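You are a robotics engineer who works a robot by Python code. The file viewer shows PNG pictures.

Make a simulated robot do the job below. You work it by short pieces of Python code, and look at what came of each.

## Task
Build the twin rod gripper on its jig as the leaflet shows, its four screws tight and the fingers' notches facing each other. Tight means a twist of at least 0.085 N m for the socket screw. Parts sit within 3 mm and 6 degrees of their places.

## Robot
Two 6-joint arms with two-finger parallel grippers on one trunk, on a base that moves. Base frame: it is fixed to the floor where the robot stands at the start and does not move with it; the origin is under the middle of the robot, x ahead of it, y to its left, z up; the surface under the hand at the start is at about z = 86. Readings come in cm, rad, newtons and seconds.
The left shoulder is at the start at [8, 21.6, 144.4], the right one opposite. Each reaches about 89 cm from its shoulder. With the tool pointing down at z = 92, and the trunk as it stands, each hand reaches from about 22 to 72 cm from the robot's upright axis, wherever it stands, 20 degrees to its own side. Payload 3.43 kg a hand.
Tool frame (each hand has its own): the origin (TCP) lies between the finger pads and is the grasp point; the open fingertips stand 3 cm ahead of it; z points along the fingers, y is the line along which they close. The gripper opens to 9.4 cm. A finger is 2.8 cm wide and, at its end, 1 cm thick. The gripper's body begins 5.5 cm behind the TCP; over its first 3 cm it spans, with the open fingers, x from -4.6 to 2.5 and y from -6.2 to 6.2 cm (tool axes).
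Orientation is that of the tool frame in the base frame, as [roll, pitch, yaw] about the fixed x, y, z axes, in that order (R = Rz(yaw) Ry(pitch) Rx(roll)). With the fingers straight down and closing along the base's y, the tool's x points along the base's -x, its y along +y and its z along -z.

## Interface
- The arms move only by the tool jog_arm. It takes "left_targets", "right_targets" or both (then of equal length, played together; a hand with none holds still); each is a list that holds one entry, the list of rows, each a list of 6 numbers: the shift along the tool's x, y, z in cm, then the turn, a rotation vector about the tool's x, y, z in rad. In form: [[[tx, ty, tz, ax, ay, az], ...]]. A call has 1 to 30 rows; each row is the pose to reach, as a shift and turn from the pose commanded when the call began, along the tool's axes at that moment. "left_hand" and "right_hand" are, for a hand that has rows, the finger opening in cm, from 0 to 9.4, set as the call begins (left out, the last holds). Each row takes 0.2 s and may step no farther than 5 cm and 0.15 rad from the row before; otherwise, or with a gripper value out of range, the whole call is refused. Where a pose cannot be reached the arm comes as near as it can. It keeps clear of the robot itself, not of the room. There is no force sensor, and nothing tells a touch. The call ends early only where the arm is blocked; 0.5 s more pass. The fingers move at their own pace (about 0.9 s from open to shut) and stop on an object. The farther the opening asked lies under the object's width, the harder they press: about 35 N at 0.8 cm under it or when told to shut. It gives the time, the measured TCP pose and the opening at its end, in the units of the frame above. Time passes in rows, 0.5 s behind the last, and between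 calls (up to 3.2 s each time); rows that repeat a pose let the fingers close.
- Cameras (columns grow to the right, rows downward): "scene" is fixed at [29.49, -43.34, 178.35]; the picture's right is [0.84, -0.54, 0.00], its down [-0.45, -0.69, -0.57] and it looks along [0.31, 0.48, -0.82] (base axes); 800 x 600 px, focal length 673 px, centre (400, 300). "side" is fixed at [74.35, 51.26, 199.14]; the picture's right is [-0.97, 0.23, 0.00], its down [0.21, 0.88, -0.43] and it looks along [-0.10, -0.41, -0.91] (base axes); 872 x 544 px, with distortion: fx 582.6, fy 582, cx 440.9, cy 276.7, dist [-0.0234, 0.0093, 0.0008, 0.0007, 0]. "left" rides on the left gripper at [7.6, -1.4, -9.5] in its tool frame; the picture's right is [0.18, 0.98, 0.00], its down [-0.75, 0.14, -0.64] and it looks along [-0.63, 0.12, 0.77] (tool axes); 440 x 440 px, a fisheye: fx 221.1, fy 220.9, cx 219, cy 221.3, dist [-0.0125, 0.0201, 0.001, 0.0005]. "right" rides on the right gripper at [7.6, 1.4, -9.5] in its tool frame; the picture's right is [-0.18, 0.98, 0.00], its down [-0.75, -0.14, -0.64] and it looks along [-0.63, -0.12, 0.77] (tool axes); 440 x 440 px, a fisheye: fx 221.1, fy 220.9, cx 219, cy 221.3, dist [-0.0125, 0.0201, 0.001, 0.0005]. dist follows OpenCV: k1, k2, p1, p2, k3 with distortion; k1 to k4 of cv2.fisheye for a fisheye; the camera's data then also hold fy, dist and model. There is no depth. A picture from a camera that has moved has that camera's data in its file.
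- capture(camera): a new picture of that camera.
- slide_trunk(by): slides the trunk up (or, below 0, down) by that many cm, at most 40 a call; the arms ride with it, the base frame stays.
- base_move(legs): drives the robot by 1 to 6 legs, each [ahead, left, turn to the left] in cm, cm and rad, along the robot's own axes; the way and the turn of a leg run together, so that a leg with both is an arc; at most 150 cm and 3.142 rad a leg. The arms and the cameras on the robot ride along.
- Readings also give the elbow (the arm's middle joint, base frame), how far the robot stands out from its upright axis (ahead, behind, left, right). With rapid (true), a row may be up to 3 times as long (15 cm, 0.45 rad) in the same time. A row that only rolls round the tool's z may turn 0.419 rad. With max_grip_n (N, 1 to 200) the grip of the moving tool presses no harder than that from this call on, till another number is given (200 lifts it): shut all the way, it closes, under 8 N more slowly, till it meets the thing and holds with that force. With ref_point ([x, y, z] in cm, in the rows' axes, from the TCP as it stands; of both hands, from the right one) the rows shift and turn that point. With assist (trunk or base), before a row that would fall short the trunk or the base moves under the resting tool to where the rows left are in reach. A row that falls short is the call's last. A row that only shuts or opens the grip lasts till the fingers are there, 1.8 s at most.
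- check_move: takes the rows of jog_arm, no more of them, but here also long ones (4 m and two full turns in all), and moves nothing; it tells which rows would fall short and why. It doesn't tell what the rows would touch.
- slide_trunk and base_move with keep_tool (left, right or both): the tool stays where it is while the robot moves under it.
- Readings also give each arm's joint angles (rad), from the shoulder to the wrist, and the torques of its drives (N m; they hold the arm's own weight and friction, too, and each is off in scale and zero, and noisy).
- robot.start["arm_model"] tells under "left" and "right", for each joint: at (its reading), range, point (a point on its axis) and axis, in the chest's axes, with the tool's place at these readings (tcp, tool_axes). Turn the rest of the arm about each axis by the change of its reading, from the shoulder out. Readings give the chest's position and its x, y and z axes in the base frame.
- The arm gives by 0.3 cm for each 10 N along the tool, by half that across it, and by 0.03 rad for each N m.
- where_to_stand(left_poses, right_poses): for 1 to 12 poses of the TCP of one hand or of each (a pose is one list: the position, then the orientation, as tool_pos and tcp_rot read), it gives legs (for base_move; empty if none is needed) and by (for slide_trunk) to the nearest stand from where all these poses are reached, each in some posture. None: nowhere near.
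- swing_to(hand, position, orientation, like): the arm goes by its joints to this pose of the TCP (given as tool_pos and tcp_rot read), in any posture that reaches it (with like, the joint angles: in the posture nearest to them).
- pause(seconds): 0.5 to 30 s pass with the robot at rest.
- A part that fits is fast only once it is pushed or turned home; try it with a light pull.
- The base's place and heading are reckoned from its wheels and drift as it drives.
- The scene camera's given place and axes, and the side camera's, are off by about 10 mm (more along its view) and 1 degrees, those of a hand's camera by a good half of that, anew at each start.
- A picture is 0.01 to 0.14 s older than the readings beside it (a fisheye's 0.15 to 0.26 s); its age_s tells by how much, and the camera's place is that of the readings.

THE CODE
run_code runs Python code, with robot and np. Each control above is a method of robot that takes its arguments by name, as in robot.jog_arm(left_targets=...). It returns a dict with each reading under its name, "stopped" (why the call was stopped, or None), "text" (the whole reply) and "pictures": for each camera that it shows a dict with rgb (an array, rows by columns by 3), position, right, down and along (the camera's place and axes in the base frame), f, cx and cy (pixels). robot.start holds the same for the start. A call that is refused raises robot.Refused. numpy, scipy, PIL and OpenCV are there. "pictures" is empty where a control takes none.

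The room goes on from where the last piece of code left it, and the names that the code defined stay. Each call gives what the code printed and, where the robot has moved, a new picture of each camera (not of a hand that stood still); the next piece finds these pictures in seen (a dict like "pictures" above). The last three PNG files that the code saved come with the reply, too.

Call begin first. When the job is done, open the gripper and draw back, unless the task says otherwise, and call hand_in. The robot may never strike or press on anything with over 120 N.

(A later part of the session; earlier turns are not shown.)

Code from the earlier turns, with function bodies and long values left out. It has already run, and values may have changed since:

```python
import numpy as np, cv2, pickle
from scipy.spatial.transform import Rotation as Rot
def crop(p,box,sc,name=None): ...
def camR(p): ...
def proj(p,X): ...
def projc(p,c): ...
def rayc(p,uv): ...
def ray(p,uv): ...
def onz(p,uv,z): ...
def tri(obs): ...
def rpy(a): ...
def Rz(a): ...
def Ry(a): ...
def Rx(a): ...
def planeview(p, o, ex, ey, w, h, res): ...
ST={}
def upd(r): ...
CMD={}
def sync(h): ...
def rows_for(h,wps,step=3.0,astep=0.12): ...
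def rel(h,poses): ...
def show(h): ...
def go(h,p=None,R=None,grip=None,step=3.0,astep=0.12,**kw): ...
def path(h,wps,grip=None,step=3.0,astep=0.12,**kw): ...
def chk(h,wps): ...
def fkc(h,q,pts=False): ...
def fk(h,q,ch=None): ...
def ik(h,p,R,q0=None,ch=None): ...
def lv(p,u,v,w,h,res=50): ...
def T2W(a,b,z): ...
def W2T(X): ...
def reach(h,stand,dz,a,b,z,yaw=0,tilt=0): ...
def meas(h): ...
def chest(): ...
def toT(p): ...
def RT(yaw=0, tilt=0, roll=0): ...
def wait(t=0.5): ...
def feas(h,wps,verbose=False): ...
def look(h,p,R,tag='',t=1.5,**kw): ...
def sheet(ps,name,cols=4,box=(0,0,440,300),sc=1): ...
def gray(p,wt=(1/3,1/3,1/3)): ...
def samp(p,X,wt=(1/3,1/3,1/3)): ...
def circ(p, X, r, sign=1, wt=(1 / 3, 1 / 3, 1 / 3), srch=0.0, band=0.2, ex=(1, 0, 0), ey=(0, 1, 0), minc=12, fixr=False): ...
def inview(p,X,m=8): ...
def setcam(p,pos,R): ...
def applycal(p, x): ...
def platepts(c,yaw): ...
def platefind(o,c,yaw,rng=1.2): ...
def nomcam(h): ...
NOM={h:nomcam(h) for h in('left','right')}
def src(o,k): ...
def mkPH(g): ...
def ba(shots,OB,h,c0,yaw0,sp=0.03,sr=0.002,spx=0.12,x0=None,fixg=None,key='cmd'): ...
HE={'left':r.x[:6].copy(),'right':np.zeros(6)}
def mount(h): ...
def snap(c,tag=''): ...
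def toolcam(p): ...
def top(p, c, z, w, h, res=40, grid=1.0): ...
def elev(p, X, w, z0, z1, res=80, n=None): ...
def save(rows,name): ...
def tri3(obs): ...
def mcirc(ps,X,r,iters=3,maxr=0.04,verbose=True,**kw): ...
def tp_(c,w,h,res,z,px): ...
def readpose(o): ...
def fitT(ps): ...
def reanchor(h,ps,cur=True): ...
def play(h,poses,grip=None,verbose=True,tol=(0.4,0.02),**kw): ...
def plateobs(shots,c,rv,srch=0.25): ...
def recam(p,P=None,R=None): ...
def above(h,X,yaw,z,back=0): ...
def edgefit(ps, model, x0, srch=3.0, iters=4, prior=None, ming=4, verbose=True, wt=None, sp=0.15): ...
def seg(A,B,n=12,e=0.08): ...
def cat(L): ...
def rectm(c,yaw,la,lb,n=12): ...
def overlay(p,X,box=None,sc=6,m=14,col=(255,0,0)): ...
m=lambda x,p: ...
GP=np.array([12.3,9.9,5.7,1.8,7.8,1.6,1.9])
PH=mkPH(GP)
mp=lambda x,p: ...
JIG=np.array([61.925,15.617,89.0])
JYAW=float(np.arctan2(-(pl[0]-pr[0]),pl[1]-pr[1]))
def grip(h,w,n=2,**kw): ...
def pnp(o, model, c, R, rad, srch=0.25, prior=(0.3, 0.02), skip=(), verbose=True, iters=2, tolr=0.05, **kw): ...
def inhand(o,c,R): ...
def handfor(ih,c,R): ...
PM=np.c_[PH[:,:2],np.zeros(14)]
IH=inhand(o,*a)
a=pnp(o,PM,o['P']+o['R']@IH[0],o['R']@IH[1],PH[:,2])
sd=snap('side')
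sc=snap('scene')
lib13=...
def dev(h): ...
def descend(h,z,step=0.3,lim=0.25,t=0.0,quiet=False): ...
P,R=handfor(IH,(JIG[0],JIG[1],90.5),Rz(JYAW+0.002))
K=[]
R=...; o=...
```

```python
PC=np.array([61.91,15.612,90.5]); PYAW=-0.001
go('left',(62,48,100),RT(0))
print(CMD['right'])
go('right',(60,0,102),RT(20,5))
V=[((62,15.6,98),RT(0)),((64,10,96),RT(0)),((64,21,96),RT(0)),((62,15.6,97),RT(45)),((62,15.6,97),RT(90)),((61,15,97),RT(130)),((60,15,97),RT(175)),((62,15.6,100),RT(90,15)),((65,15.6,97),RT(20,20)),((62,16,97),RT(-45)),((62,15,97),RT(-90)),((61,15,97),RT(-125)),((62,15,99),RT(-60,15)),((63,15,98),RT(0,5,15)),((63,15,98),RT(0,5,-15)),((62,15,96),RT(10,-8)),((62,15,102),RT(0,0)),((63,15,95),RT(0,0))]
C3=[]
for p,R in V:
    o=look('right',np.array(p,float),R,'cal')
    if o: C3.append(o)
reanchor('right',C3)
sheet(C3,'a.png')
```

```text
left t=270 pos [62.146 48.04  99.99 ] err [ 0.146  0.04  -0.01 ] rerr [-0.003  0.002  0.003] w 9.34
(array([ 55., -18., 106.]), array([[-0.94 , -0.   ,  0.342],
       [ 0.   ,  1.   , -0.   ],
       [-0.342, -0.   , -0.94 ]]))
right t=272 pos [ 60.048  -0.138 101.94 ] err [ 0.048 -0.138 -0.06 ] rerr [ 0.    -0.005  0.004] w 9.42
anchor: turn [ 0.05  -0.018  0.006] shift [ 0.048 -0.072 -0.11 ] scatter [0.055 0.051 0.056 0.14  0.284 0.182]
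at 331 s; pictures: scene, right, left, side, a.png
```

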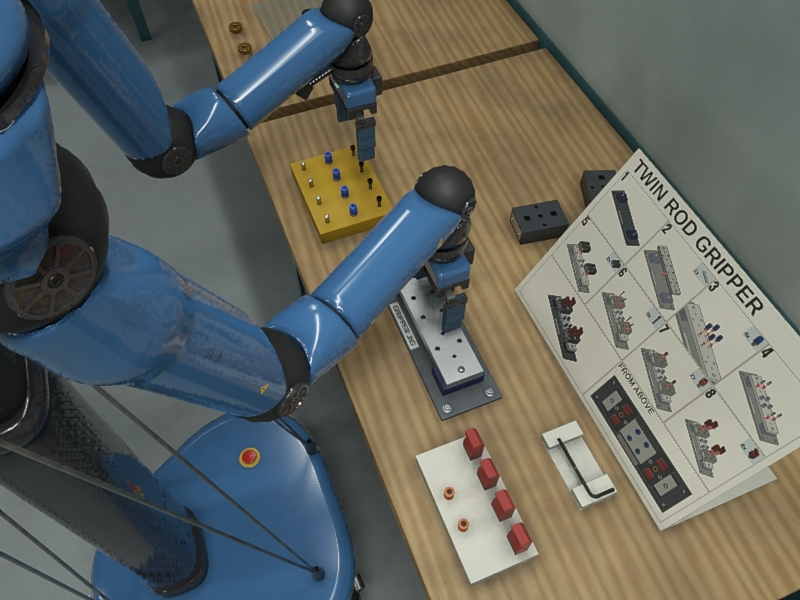

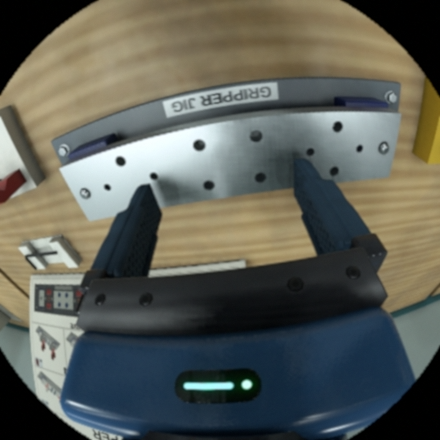

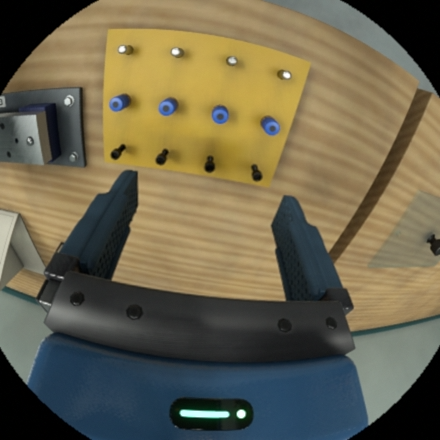

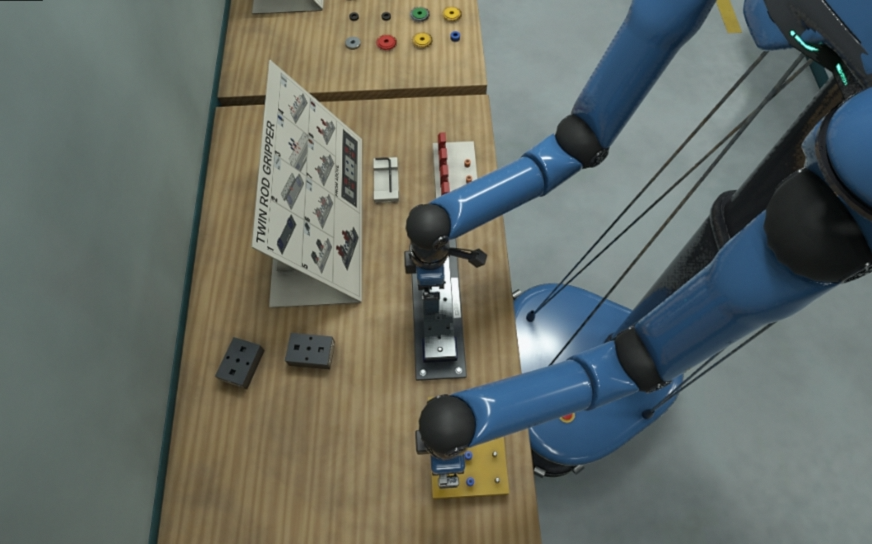

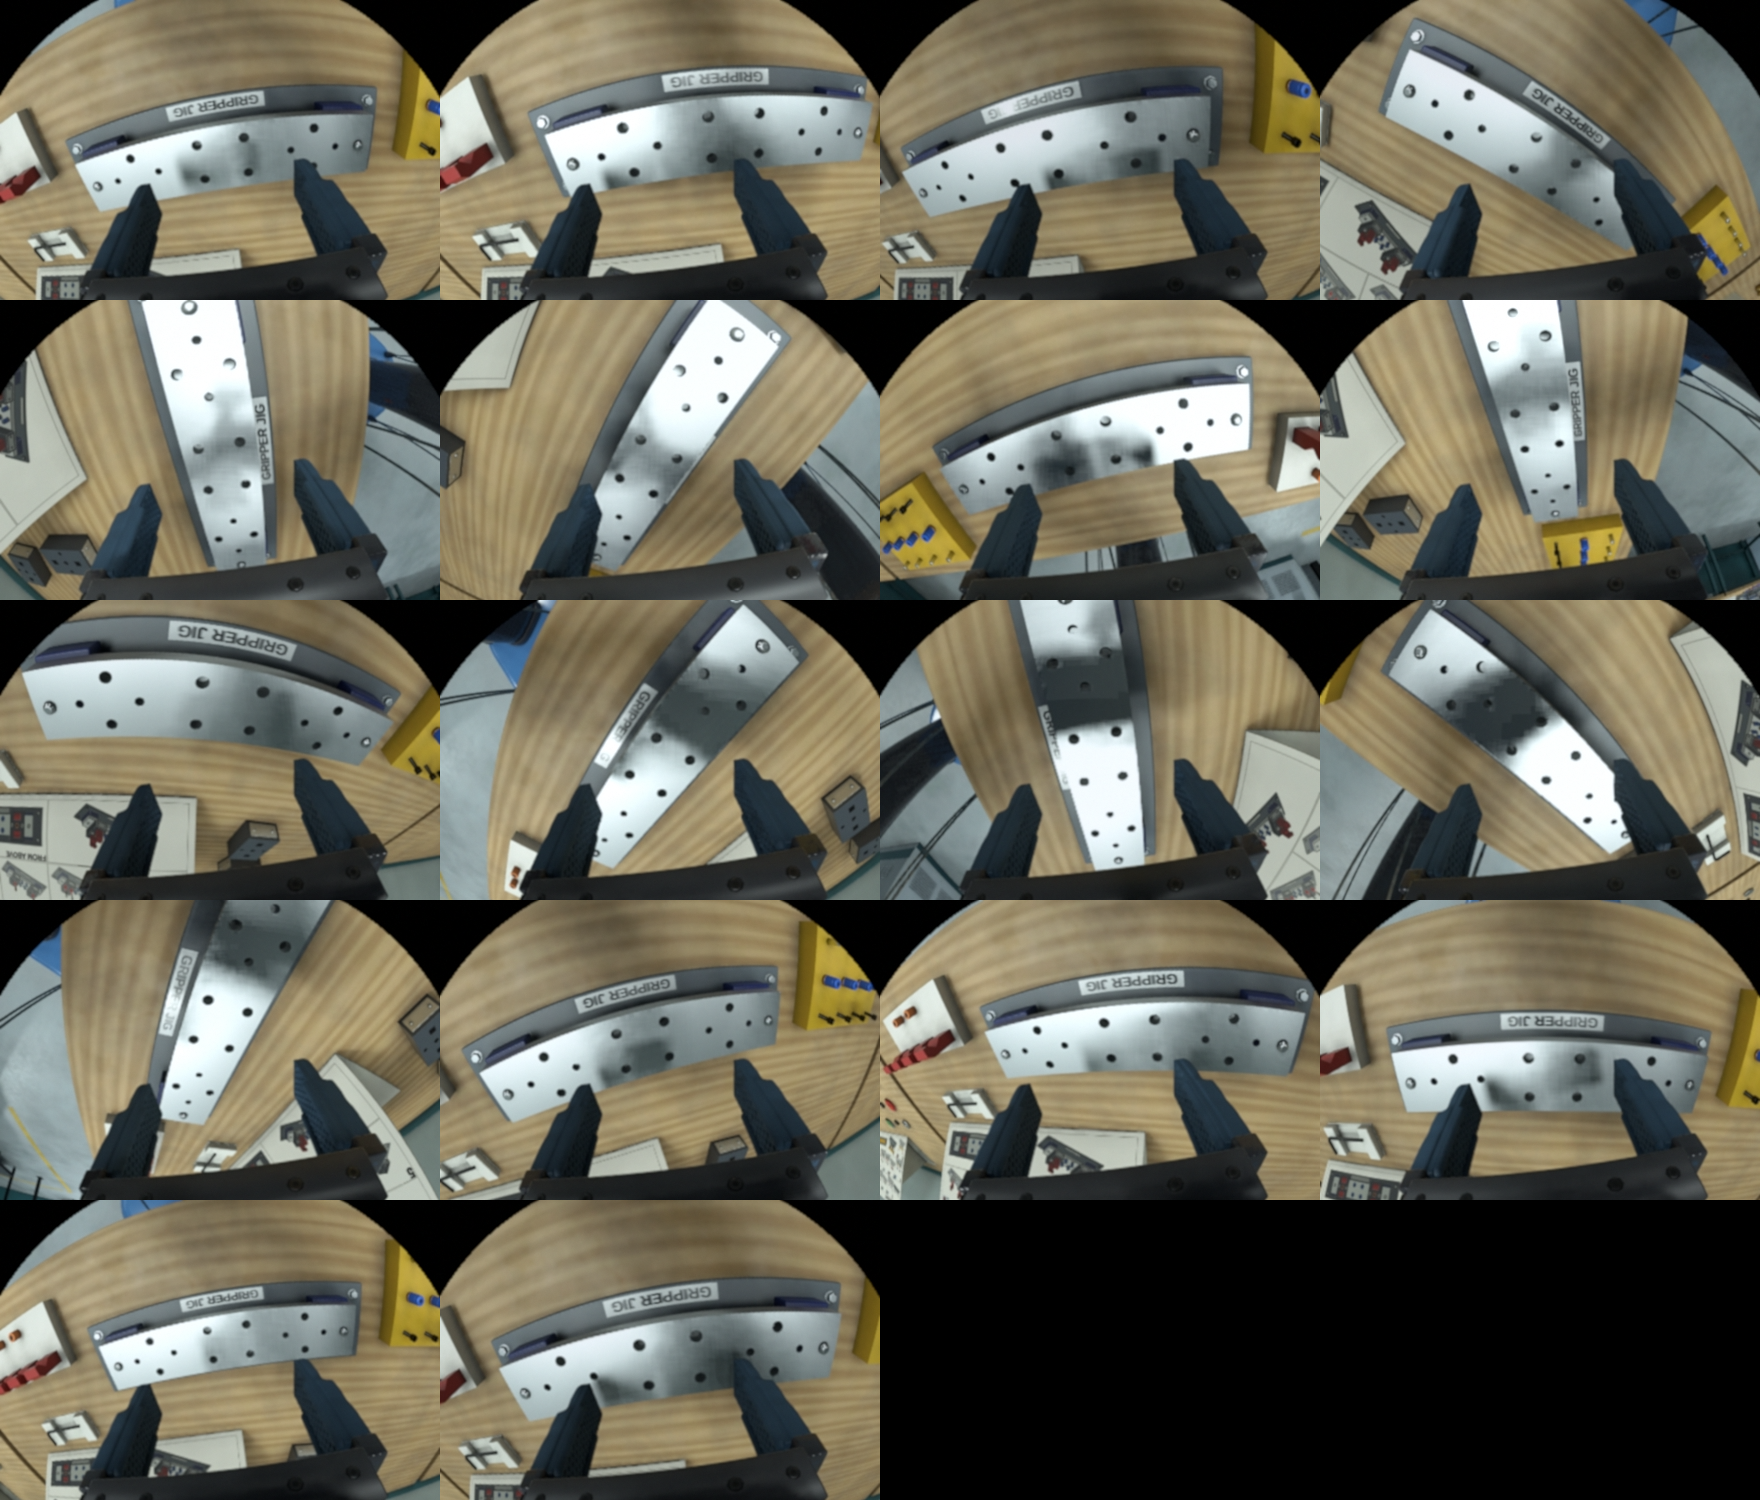

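```python
OB3=[]
for i,o in enumerate(C3):
    X=platefind(o,PC,PYAW,1.3)
    for j in range(2,14):
        if not inview(o,X[j]): continue
        f=circ(o,X[j],PH[j,2],srch=0.3)
        if f and f[2]<0.03 and f[3]>0.9 and abs(f[1]-PH[j,2])<0.06: OB3.append((i,j,proj(o,f[0])[0],f[1]))
print(np.bincount([o[0] for o in OB3]))
r=ba(C3,OB3,'right',PC,PYAW,fixg=GP,sp=0.025)
HE['right']=r.x[:6].copy()
for o in C3: recam(o)
OB3=[b for b in plateobs(C3,r.x[6:9],r.x[9:12]) if b[1]>1]; print(np.bincount([o[0] for o in OB3]))
r=ba(C3,OB3,'right',PC,PYAW,fixg=GP,sp=0.025,x0=HE['right'])
HE['right']=r.x[:6].copy(); PCR=r.x[6:12].copy()
for o in C3: recam(o)
print(r.x[19:].reshape(-1,6).std(0))
go('right',(62,5,101),RT(0),verbose=False)
Z=[]
for p,R in [((62,-15,99),RT(0)),((60,-15,99),RT(0,25)),((60,-12,99),RT(-90)),((60,-18,99),RT(90)),((58,-15,99),RT(160)),((70,-14,98),RT(0)),((70,-14,97),RT(-45)),((69,-15,97),RT(90)),((70,-14,99),RT(0,20))]:
    Z.append(look('right',np.array(p,float),R,'tray'))
sheet([z for z in Z if z],'a.png',3,(0,0,440,280),1.2)
```

```text
[10 11 10  9  6  6 12  9 12  7  7  6  9 12 10  9 11 11]
px rms 0.06986096909942019
mount [-0.063 -0.398 -0.2  ] [-0.395  0.934  0.347] +- [0.018 0.025 0.056] [0.104 0.199 0.217]
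plate [61.947 15.684 90.652] [ 0.001 -0.    -0.004] g [12.3    9.9    5.7    1.799  7.8    1.6    1.9  ]
[ 8 10  7  7  5  6  8  6 12  5  2  3  5 11  8  9  3 11]
px rms 0.06786187388098329
mount [-0.085 -0.388 -0.204] [-0.276  0.859  0.296] +- [0.027 0.028 0.057] [0.162 0.213 0.226]
plate [61.949 15.683 90.649] [ 0.     0.001 -0.003] g [12.3    9.9    5.7    1.799  7.8    1.6    1.9  ]
[0.033 0.025 0.03  0.001 0.001 0.001]
infeasible [ 58. -15.  99.]
at 369 s; pictures: scene, right, side, a.png
```

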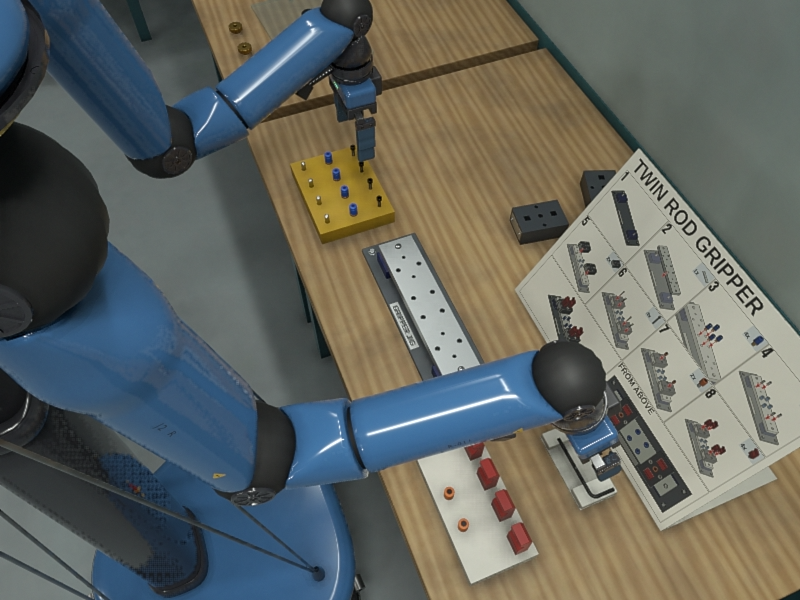

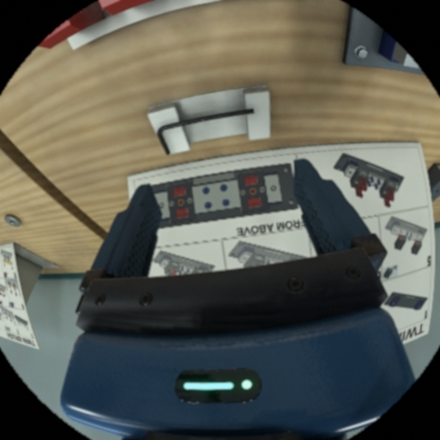

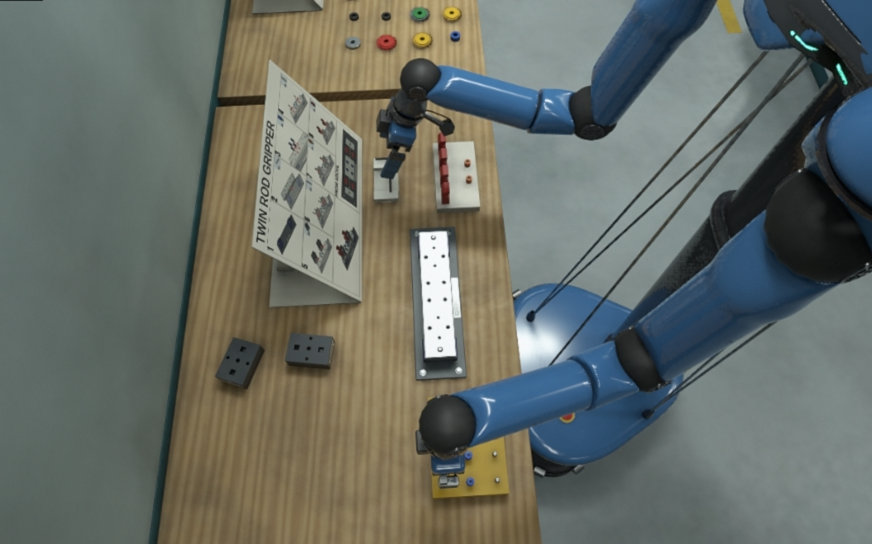

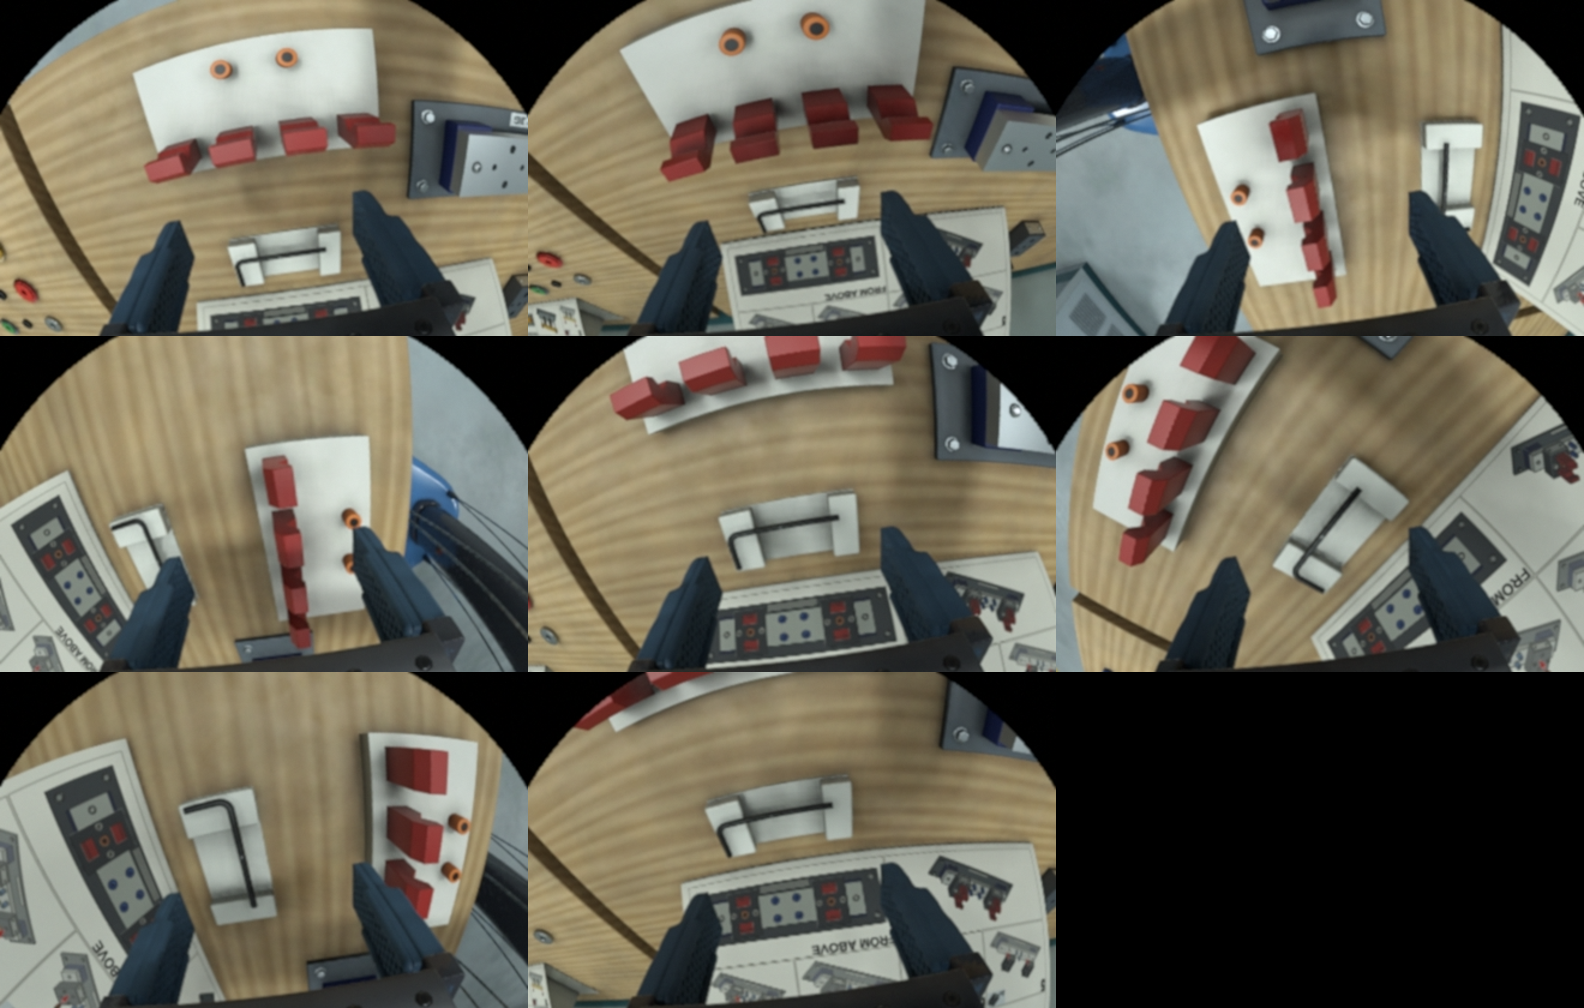

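```python
go('right',(60,-12,102),RT(0,10),verbose=False)
Y2=[]
for p,R in [((62,50,97),RT(0)),((62,42,97),RT(0)),((58,46,97),RT(0)),((60,46,97),RT(0,22)),((59,47,97),RT(-90)),((59,45,97),RT(90)),((67,46,97),RT(0))]:
    Y2.append(look('left',np.array(p,float),R,'yel'))
BL=[]
for b in (52.3,47.9,43.5,39.1):
    BL.append(mcirc(Y2,(58.0,b,91.0),0.27,wt=(0,0,1),band=0.15))
my=lambda x,p: rectm(x[:3],x[3],x[4],x[5],20)
xy=edgefit(Y2,my,[58.2,45.8,88.7,0,13.4,17.6],srch=8,iters=6)
save([[elev(Y2[3],(58,b,0),3,87.5,92.5,100) for b in (47.9,43.5)]+[elev(Y2[3],(63,43.5,0),3,87.5,92.5,100),elev(Y2[3],(53.5,43.5,0),3,87.5,92.5,100)],[top(Y2[2],(58,46),91,20,14,33),top(Y2[5],(58,46),91,20,14,33)]],'a.png')
```

```text
[57.995 52.391 90.707] r 0.264 px [0.76, 0.31, 0.36, 0.5, 0.37, 0.47, 0.67]
[57.992 47.873 90.71 ] r 0.267 px [0.63, 0.4, 0.28, 0.67, 0.41, 0.43, 0.62]
[57.986 43.357 90.708] r 0.266 px [0.52, 0.38, 0.1, 0.64, 0.38, 0.39, 0.64]
[57.972 38.842 90.702] r 0.266 px [0.47, 0.41, 0.07, 0.55, 0.49, 0.49, 0.63]
fit [57.984 45.617 88.688 -0.001 13.64  18.072] n 500 mad 0.274 in 0.82
at 398 s; pictures: scene, right, left, side, a.png
```

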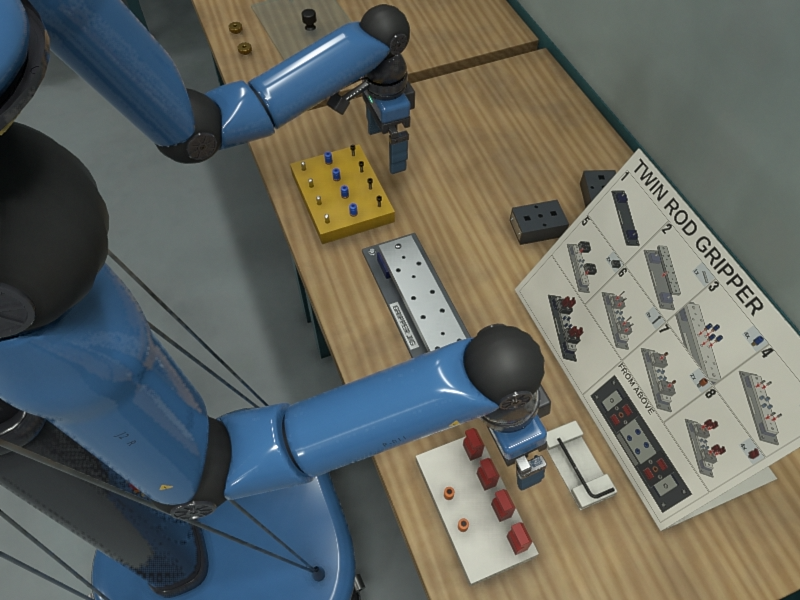

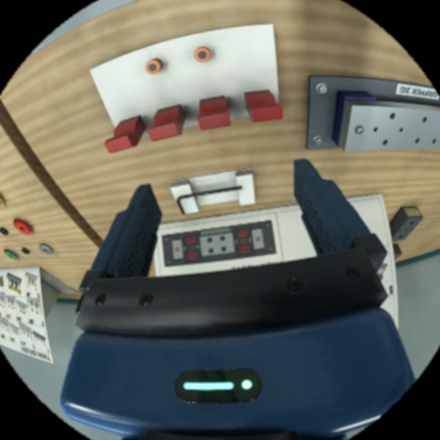

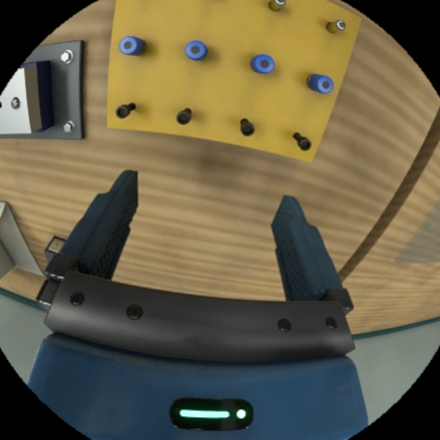

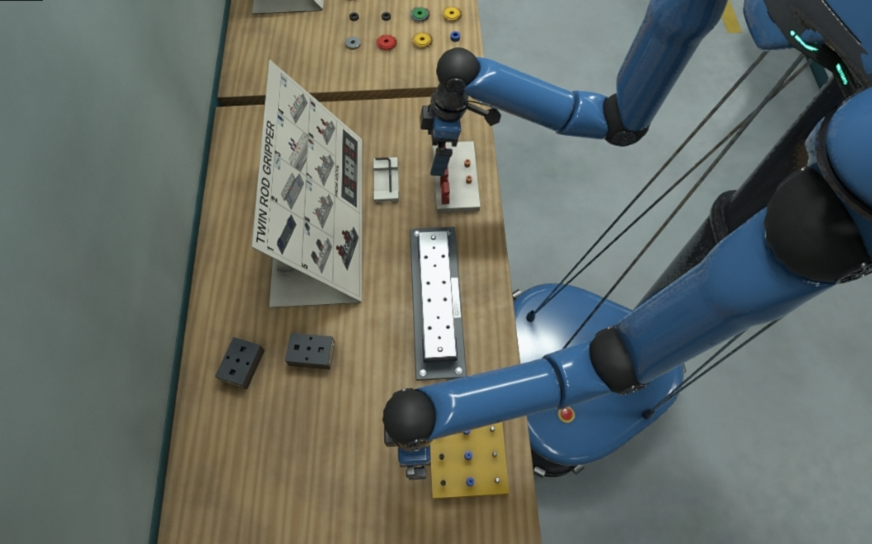

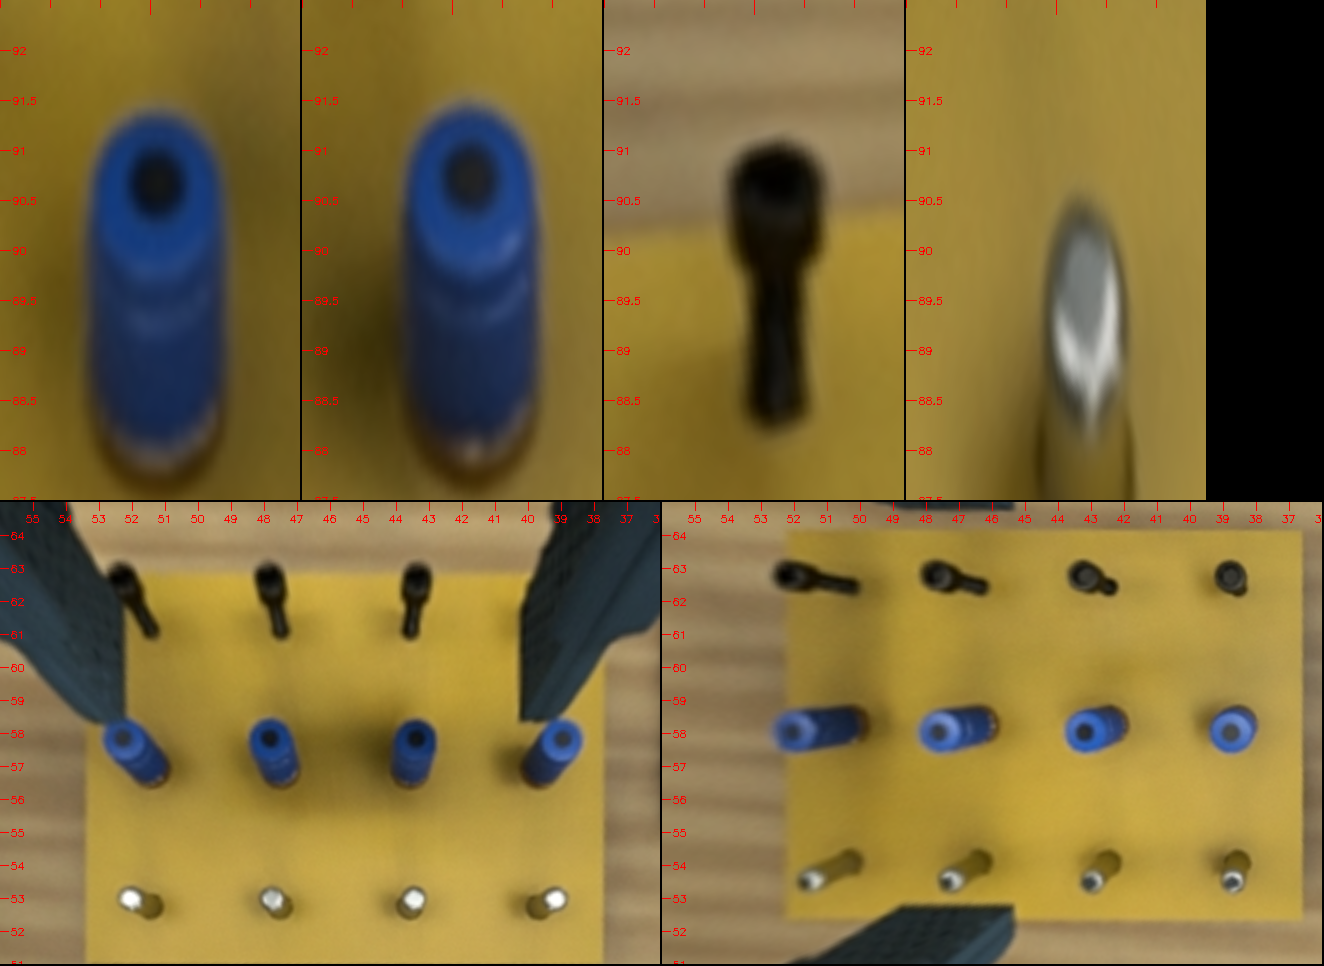

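```python
def holes(idx): return PC+PM[idx]@Rz(PYAW).T
def pick_blue(k):
    X=BL[k]
    go('left',(X[0],X[1],96),RT(0),grip=2.4,verbose=False); wait(1); o=snap('left')
    f=circ(o,X,0.267,wt=(0,0,1),band=0.15,srch=0.3); print('seen',f[0]-X,f[2])
    go('left',(X[0],X[1],92.1),step=1,verbose=False); wait(1); o0=snap('left')
    w=grip('left',0)
    go('left',(X[0],X[1],93.6),step=0.3); print(ST['r']['left_joint torques'])
    go('left',(X[0],X[1],98),step=1.5,verbose=False); wait(1); o=snap('left')
    q=toolcam(o); t=o0['R'].T@(X-o0['P']); f=circ(q,t,0.267,wt=(0,0,1),band=0.15,srch=0.2); print('expected',t,'found',f)
    return o,o0,t
o,o0,t=pick_blue(3)
def side(o,z0=0,z1=6,w=3,res=100,x=0):
    # the tool's y-z plane, seen by its own camera
    v=planeview(toolcam(o),(x,-w/2,z0),(0,1,0),(0,0,1),w,z1-z0,res).copy()
    for z in np.arange(np.ceil(z0*2)/2,z1,0.5):
        y=int(round((z-z0)*res)); cv2.line(v,(0,y),(10,y),(255,0,0),1); cv2.putText(v,'%g'%z,(12,y+4),0,0.35,(255,0,0),1)
    for y in range(0,v.shape[0],10): v[y:y+2,int(w/2*res)]=(255,0,0)
    return v
save([[crop(o0,(160,140,270,290),5),crop(o,(160,140,270,290),5),side(o,0,7)]],'a.png')
```

```text
seen [-0.059 -0.052  0.   ] 0.010834236181970222
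left grip 0 -> 1.23
left t=405 pos [57.98  38.756 93.6  ] err [ 0.008 -0.086  0.   ] rerr [ 0.002 -0.001 -0.001] w 1.23
[-1.03, 10.61, -2.99, 9.72, 0.07, 0.04, 0.19]
expected [ 0.049 -0.002  1.386] found (array([0.012, 0.005, 1.386]), np.float64(0.28741783407635013), 0.02238828536637007, np.float64(0.7291666666666666))
at 407 s; pictures: scene, left, side, a.png
```

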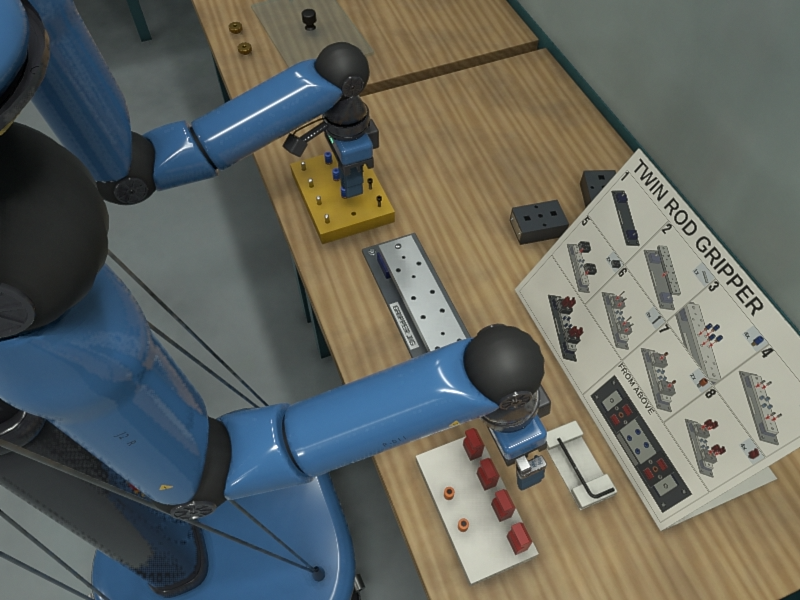

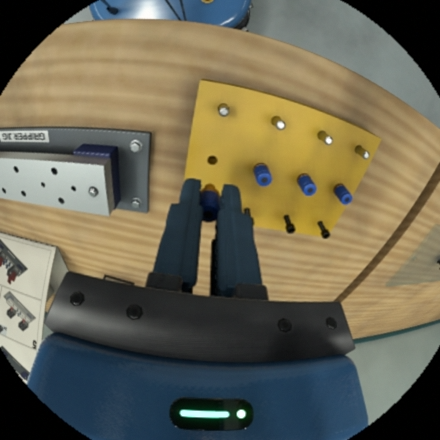

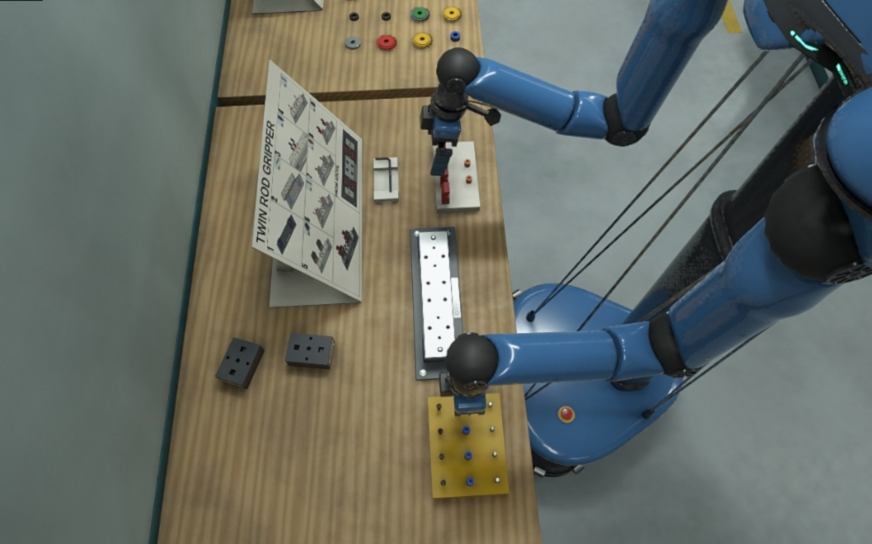

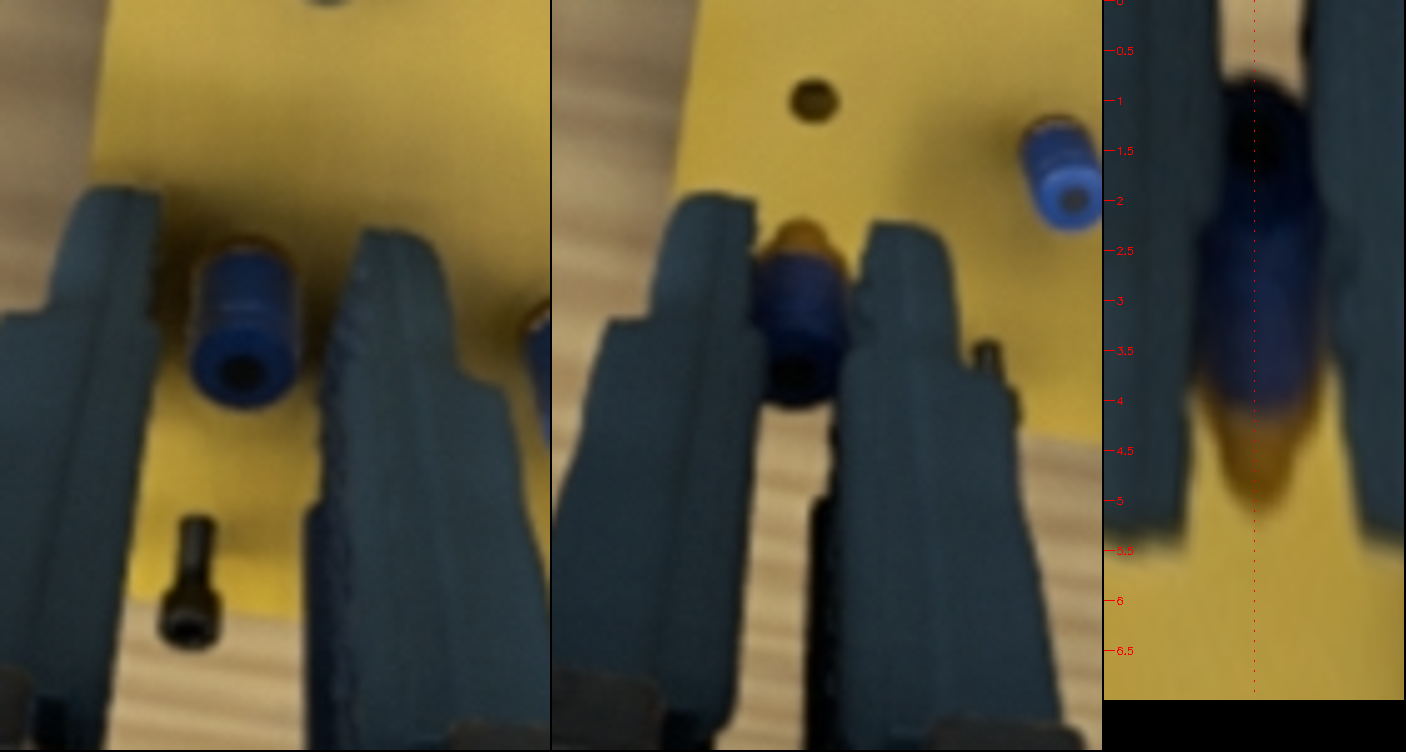

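```python
def platefix(o,skip=(0,1),c=None,verbose=True):
    c=PC if c is None else c
    a=pnp(o,PM,c,Rz(PYAW),PH[:,2],skip=skip,prior=(np.array([0.15,0.15,0.04]),0.002),verbose=verbose)
    return a
def aim(h,tip,target,find,n=2,tol=0.02):
    # tip: point in the tool frame; find(o)-> target as seen in that picture
    for i in range(n+1):
        wait(1.2); o=snap(h); T=find(o); e=T-(o['P']+o['R']@tip); print('aim err',e)
        if np.hypot(*e[:2])<tol or i==n: break
        go(h,CMD[h][0]+[e[0],e[1],0],verbose=False)
    return o,e
def holefinder(j,skip):
    def f(o):
        c,R=platefix(o,skip); return c+R@PM[j]
    return f
tip=np.array([0.02,0,4.6]); H=holes(10)
go('left',(H[0]+tip[0],H[1],98),verbose=False); go('left',(H[0]+tip[0],H[1],95.7),step=1,verbose=False)
o,e=aim('left',tip,H,holefinder(10,(0,1,10)))
save([[crop(o,(110,90,330,290),5)]],'a.png')
```

```text
pnp [2, 3, 4, 5, 6, 8, 9, 11, 12, 13] px 0.064 c [61.872 15.598 90.576] turn [-0.001 -0.001  0.001]
aim err [-0.083 -0.02  -0.496]
pnp [2, 3, 4, 5, 6, 8, 9, 11, 12, 13] px 0.079 c [61.884 15.639 90.557] turn [-0.    -0.001  0.001]
aim err [-0.003  0.048 -0.536]
pnp [2, 3, 4, 5, 6, 8, 9, 11, 12, 13] px 0.061 c [61.828 15.597 90.583] turn [-0.    -0.001  0.002]
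aim err [-0.058 -0.04  -0.507]
at 415 s; pictures: scene, left, side, a.png
```

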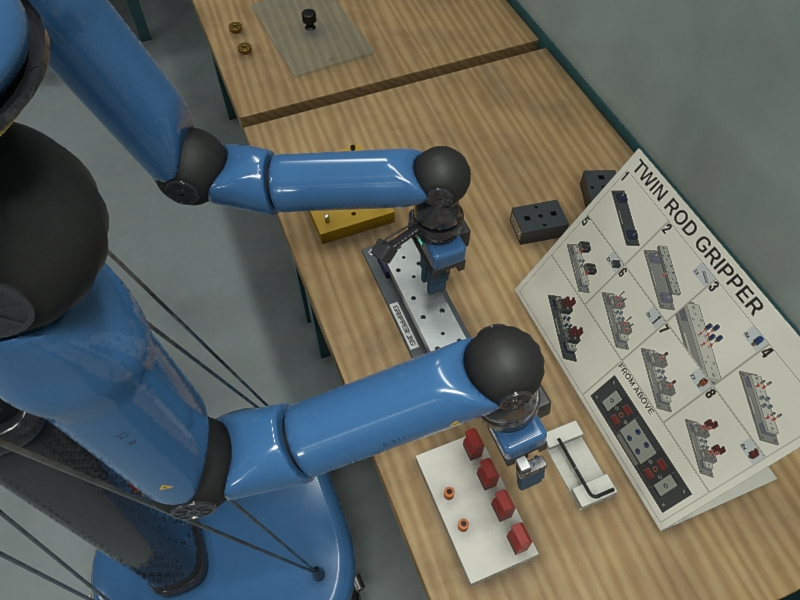

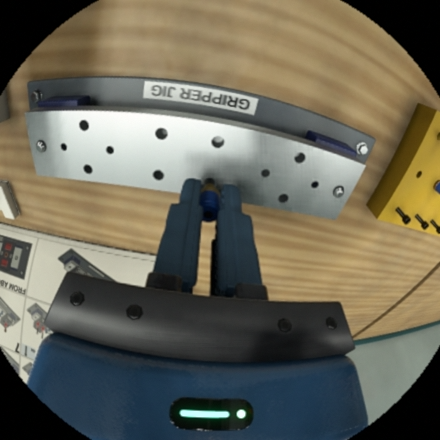

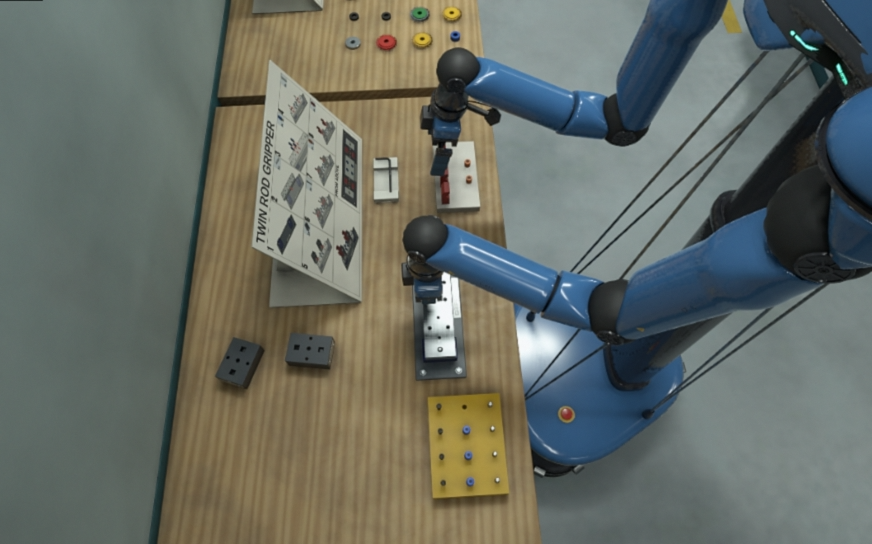

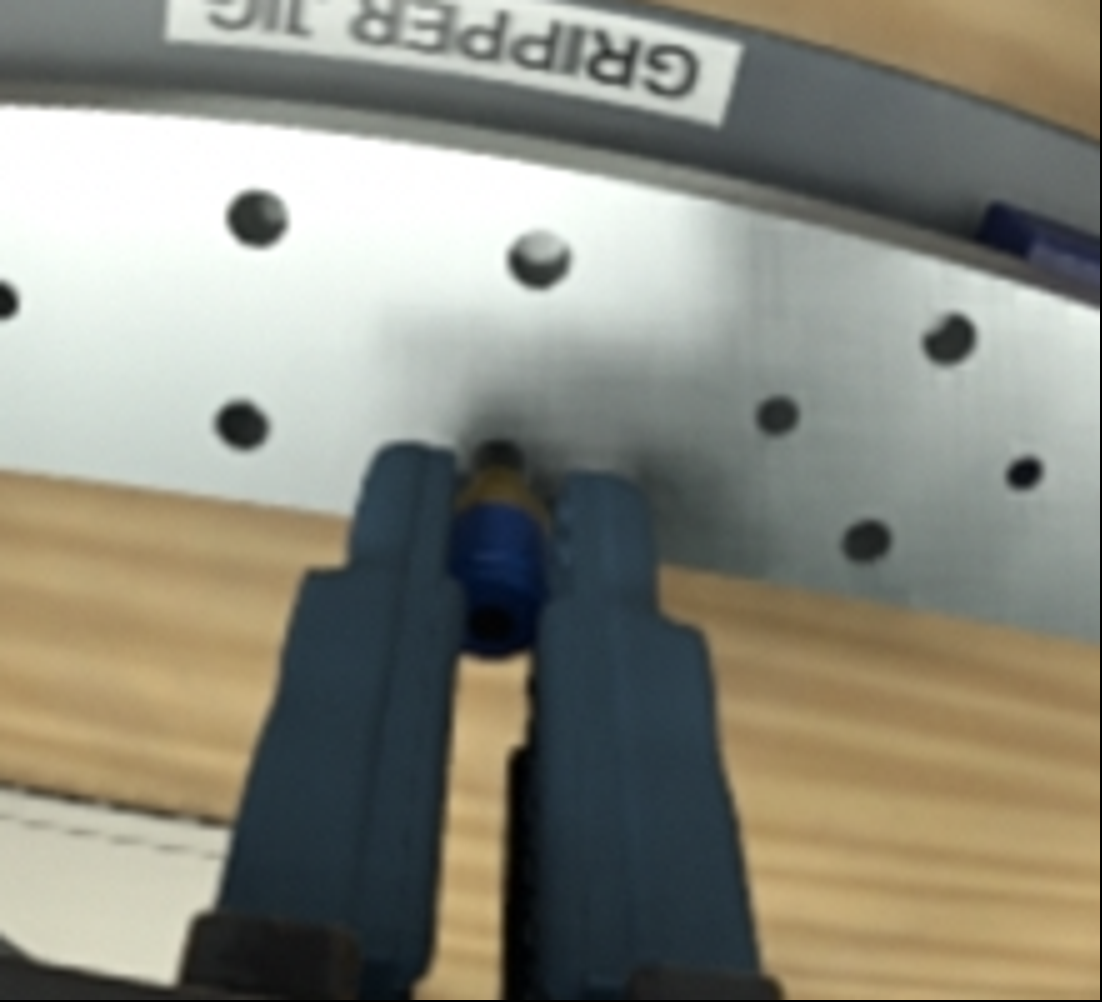

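```python
go('left',CMD['left'][0]+[-0.03,-0.02,0],verbose=False)
descend('left',93.9,0.2,0.25)
o=snap('left'); save([[crop(o,(150,130,290,260),6)]],'a.png')
```

```text
z 95.50 [ 0.014 -0.066 -0.013] [ 0.241 -0.052  0.03 ] [17.53  9.58  0.15]
z 95.30 [ 0.106 -0.062 -0.036] [ 0.181 -0.015  0.001] [17.57  9.69  0.13]
z 95.10 [ 0.147 -0.064 -0.108] [ 0.2   -0.125 -0.04 ] [17.79  9.55  0.01]
z 94.90 [ 0.081  0.008 -0.018] [ 0.169  0.011 -0.003] [17.4  10.02  0.07]
z 94.70 [ 0.075 -0.008  0.089] [ 0.15  -0.321 -0.067] [15.83  8.49  0.1 ]
z 94.50 [ 0.064 -0.073 -0.036] [ 0.172 -0.247  0.003] [14.63  8.96 -0.34]
z 94.30 [0.133 0.045 0.019] [ 0.184 -0.013  0.078] [17.27  8.83  0.01]
z 94.10 [0.117 0.02  0.061] [ 0.144 -0.288  0.007] [14.88  8.5  -0.16]
z 93.90 [ 0.202  0.076 -0.02 ] [ 0.157 -0.205 -0.022] [15.67  9.61 -0.11]
at 422 s; pictures: scene, left, side, a.png
```

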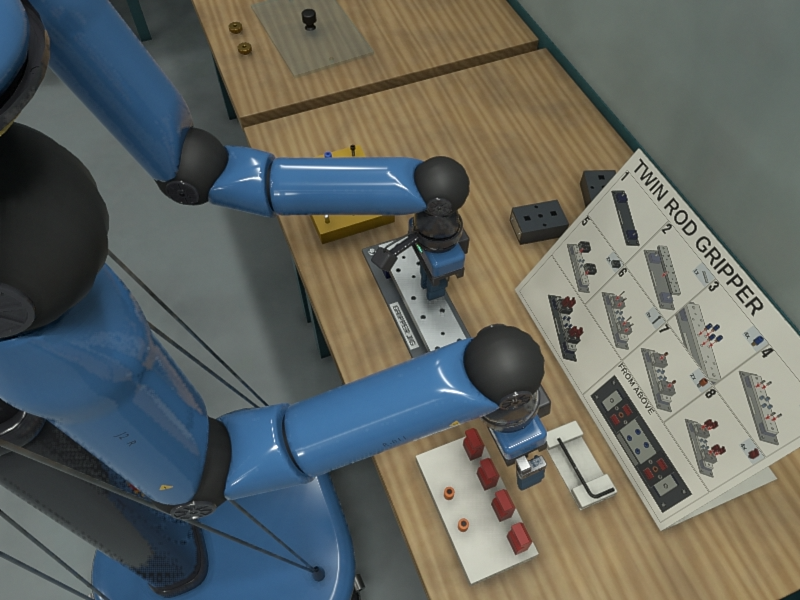

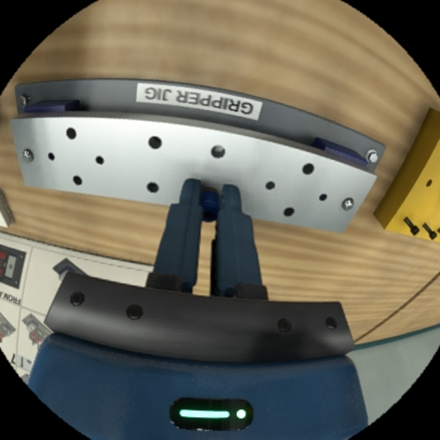

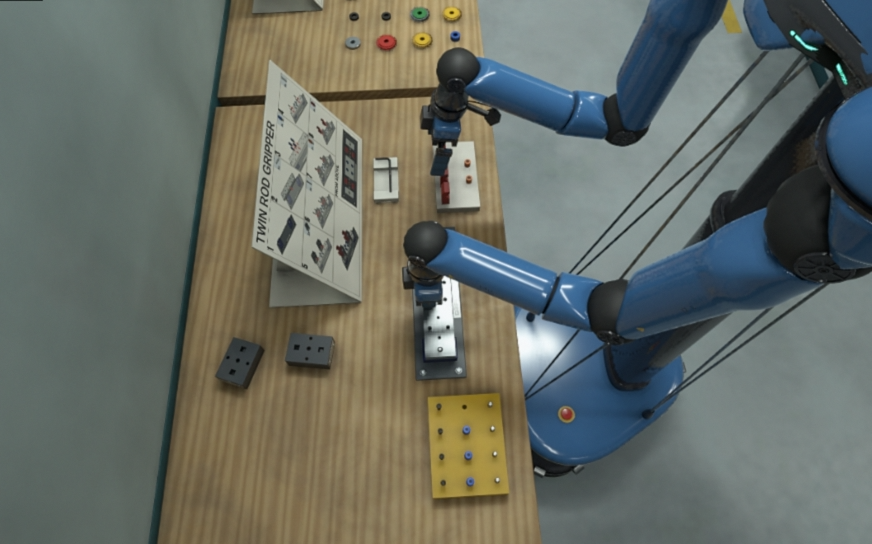

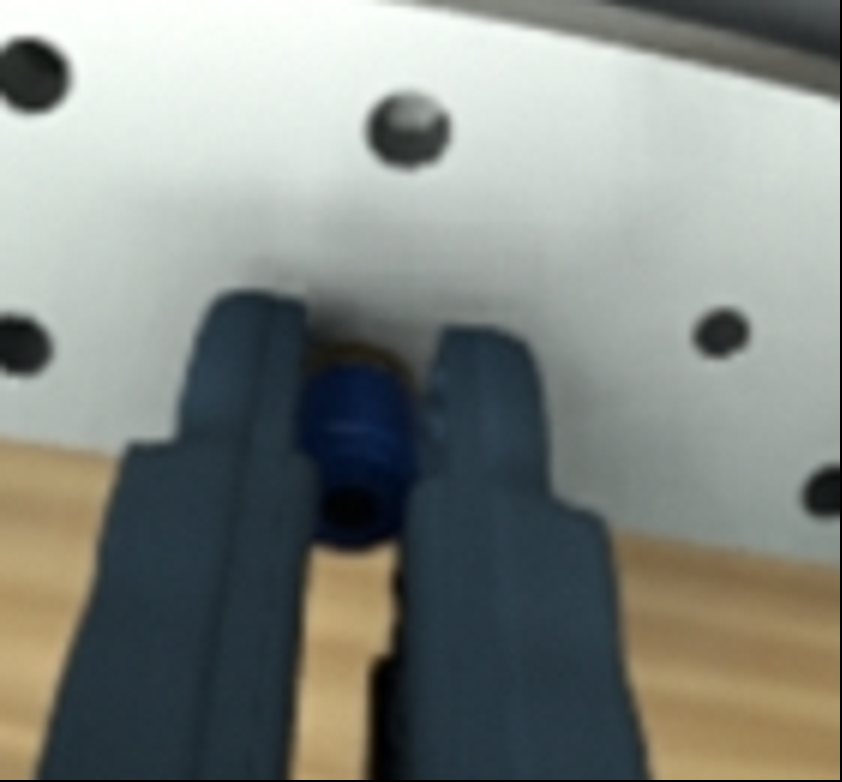

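```python
def relz(skip):
    wait(0.7); o=snap('left'); c,R=pnp(o,PM,PC,Rz(PYAW),PH[:,2],skip=skip,prior=(0.3,0.003),verbose=False)
    q=toolcam(o); f=circ(q,(0.02,0,1.39),0.267,wt=(0,0,1),band=0.15,srch=0.2,minc=5)
    print('cmd z %.2f'%CMD['left'][0][2],'tcp-hole',o['P']-(c+R@PM[10]),'bore',None if f is None else f[0],np.array(ST['r']['left_joint torques'])[[1,3]])
    return o
relz((0,1,10))
for z in (93.75,93.6,93.45,93.3):
    go('left',(*CMD['left'][0][:2],z),verbose=False,tol=(1,0.05)); relz((0,1,10))
for z in (93.6,93.9,94.0,94.1):
    go('left',(*CMD['left'][0][:2],z),verbose=False,tol=(1,0.05)); o=relz((0,1,10))
```

```text
cmd z 93.90 tcp-hole [0.048 0.026 3.348] bore [ 0.019 -0.002  1.39 ] [16.96  9.75]
cmd z 93.75 tcp-hole [ 0.088 -0.007  3.341] bore [0.014 0.01  1.39 ] [14.53  8.53]
cmd z 93.60 tcp-hole [ 0.089 -0.006  3.341] bore [ 0.014 -0.002  1.39 ] [12.34  6.62]
cmd z 93.45 tcp-hole [ 0.087 -0.006  3.333] bore [ 0.011 -0.005  1.39 ] [11.76  6.19]
cmd z 93.30 tcp-hole [ 0.087 -0.008  3.333] bore [-0.006 -0.006  1.39 ] [10.11  4.2 ]
cmd z 93.60 tcp-hole [ 0.088 -0.006  3.331] bore [ 0.005 -0.017  1.39 ] [12.82  6.44]
cmd z 93.90 tcp-hole [ 0.089 -0.005  3.332] bore [0.02  0.004 1.39 ] [15.11  8.54]
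cmd z 94.00 tcp-hole [ 0.091 -0.004  3.334] bore [ 0.013 -0.005  1.39 ] [17.03  9.53]
cmd z 94.10 tcp-hole [ 0.09  -0.004  3.335] bore [0.017 0.005 1.39 ] [18.76 10.63]
at 432 s; pictures: scene, side
```

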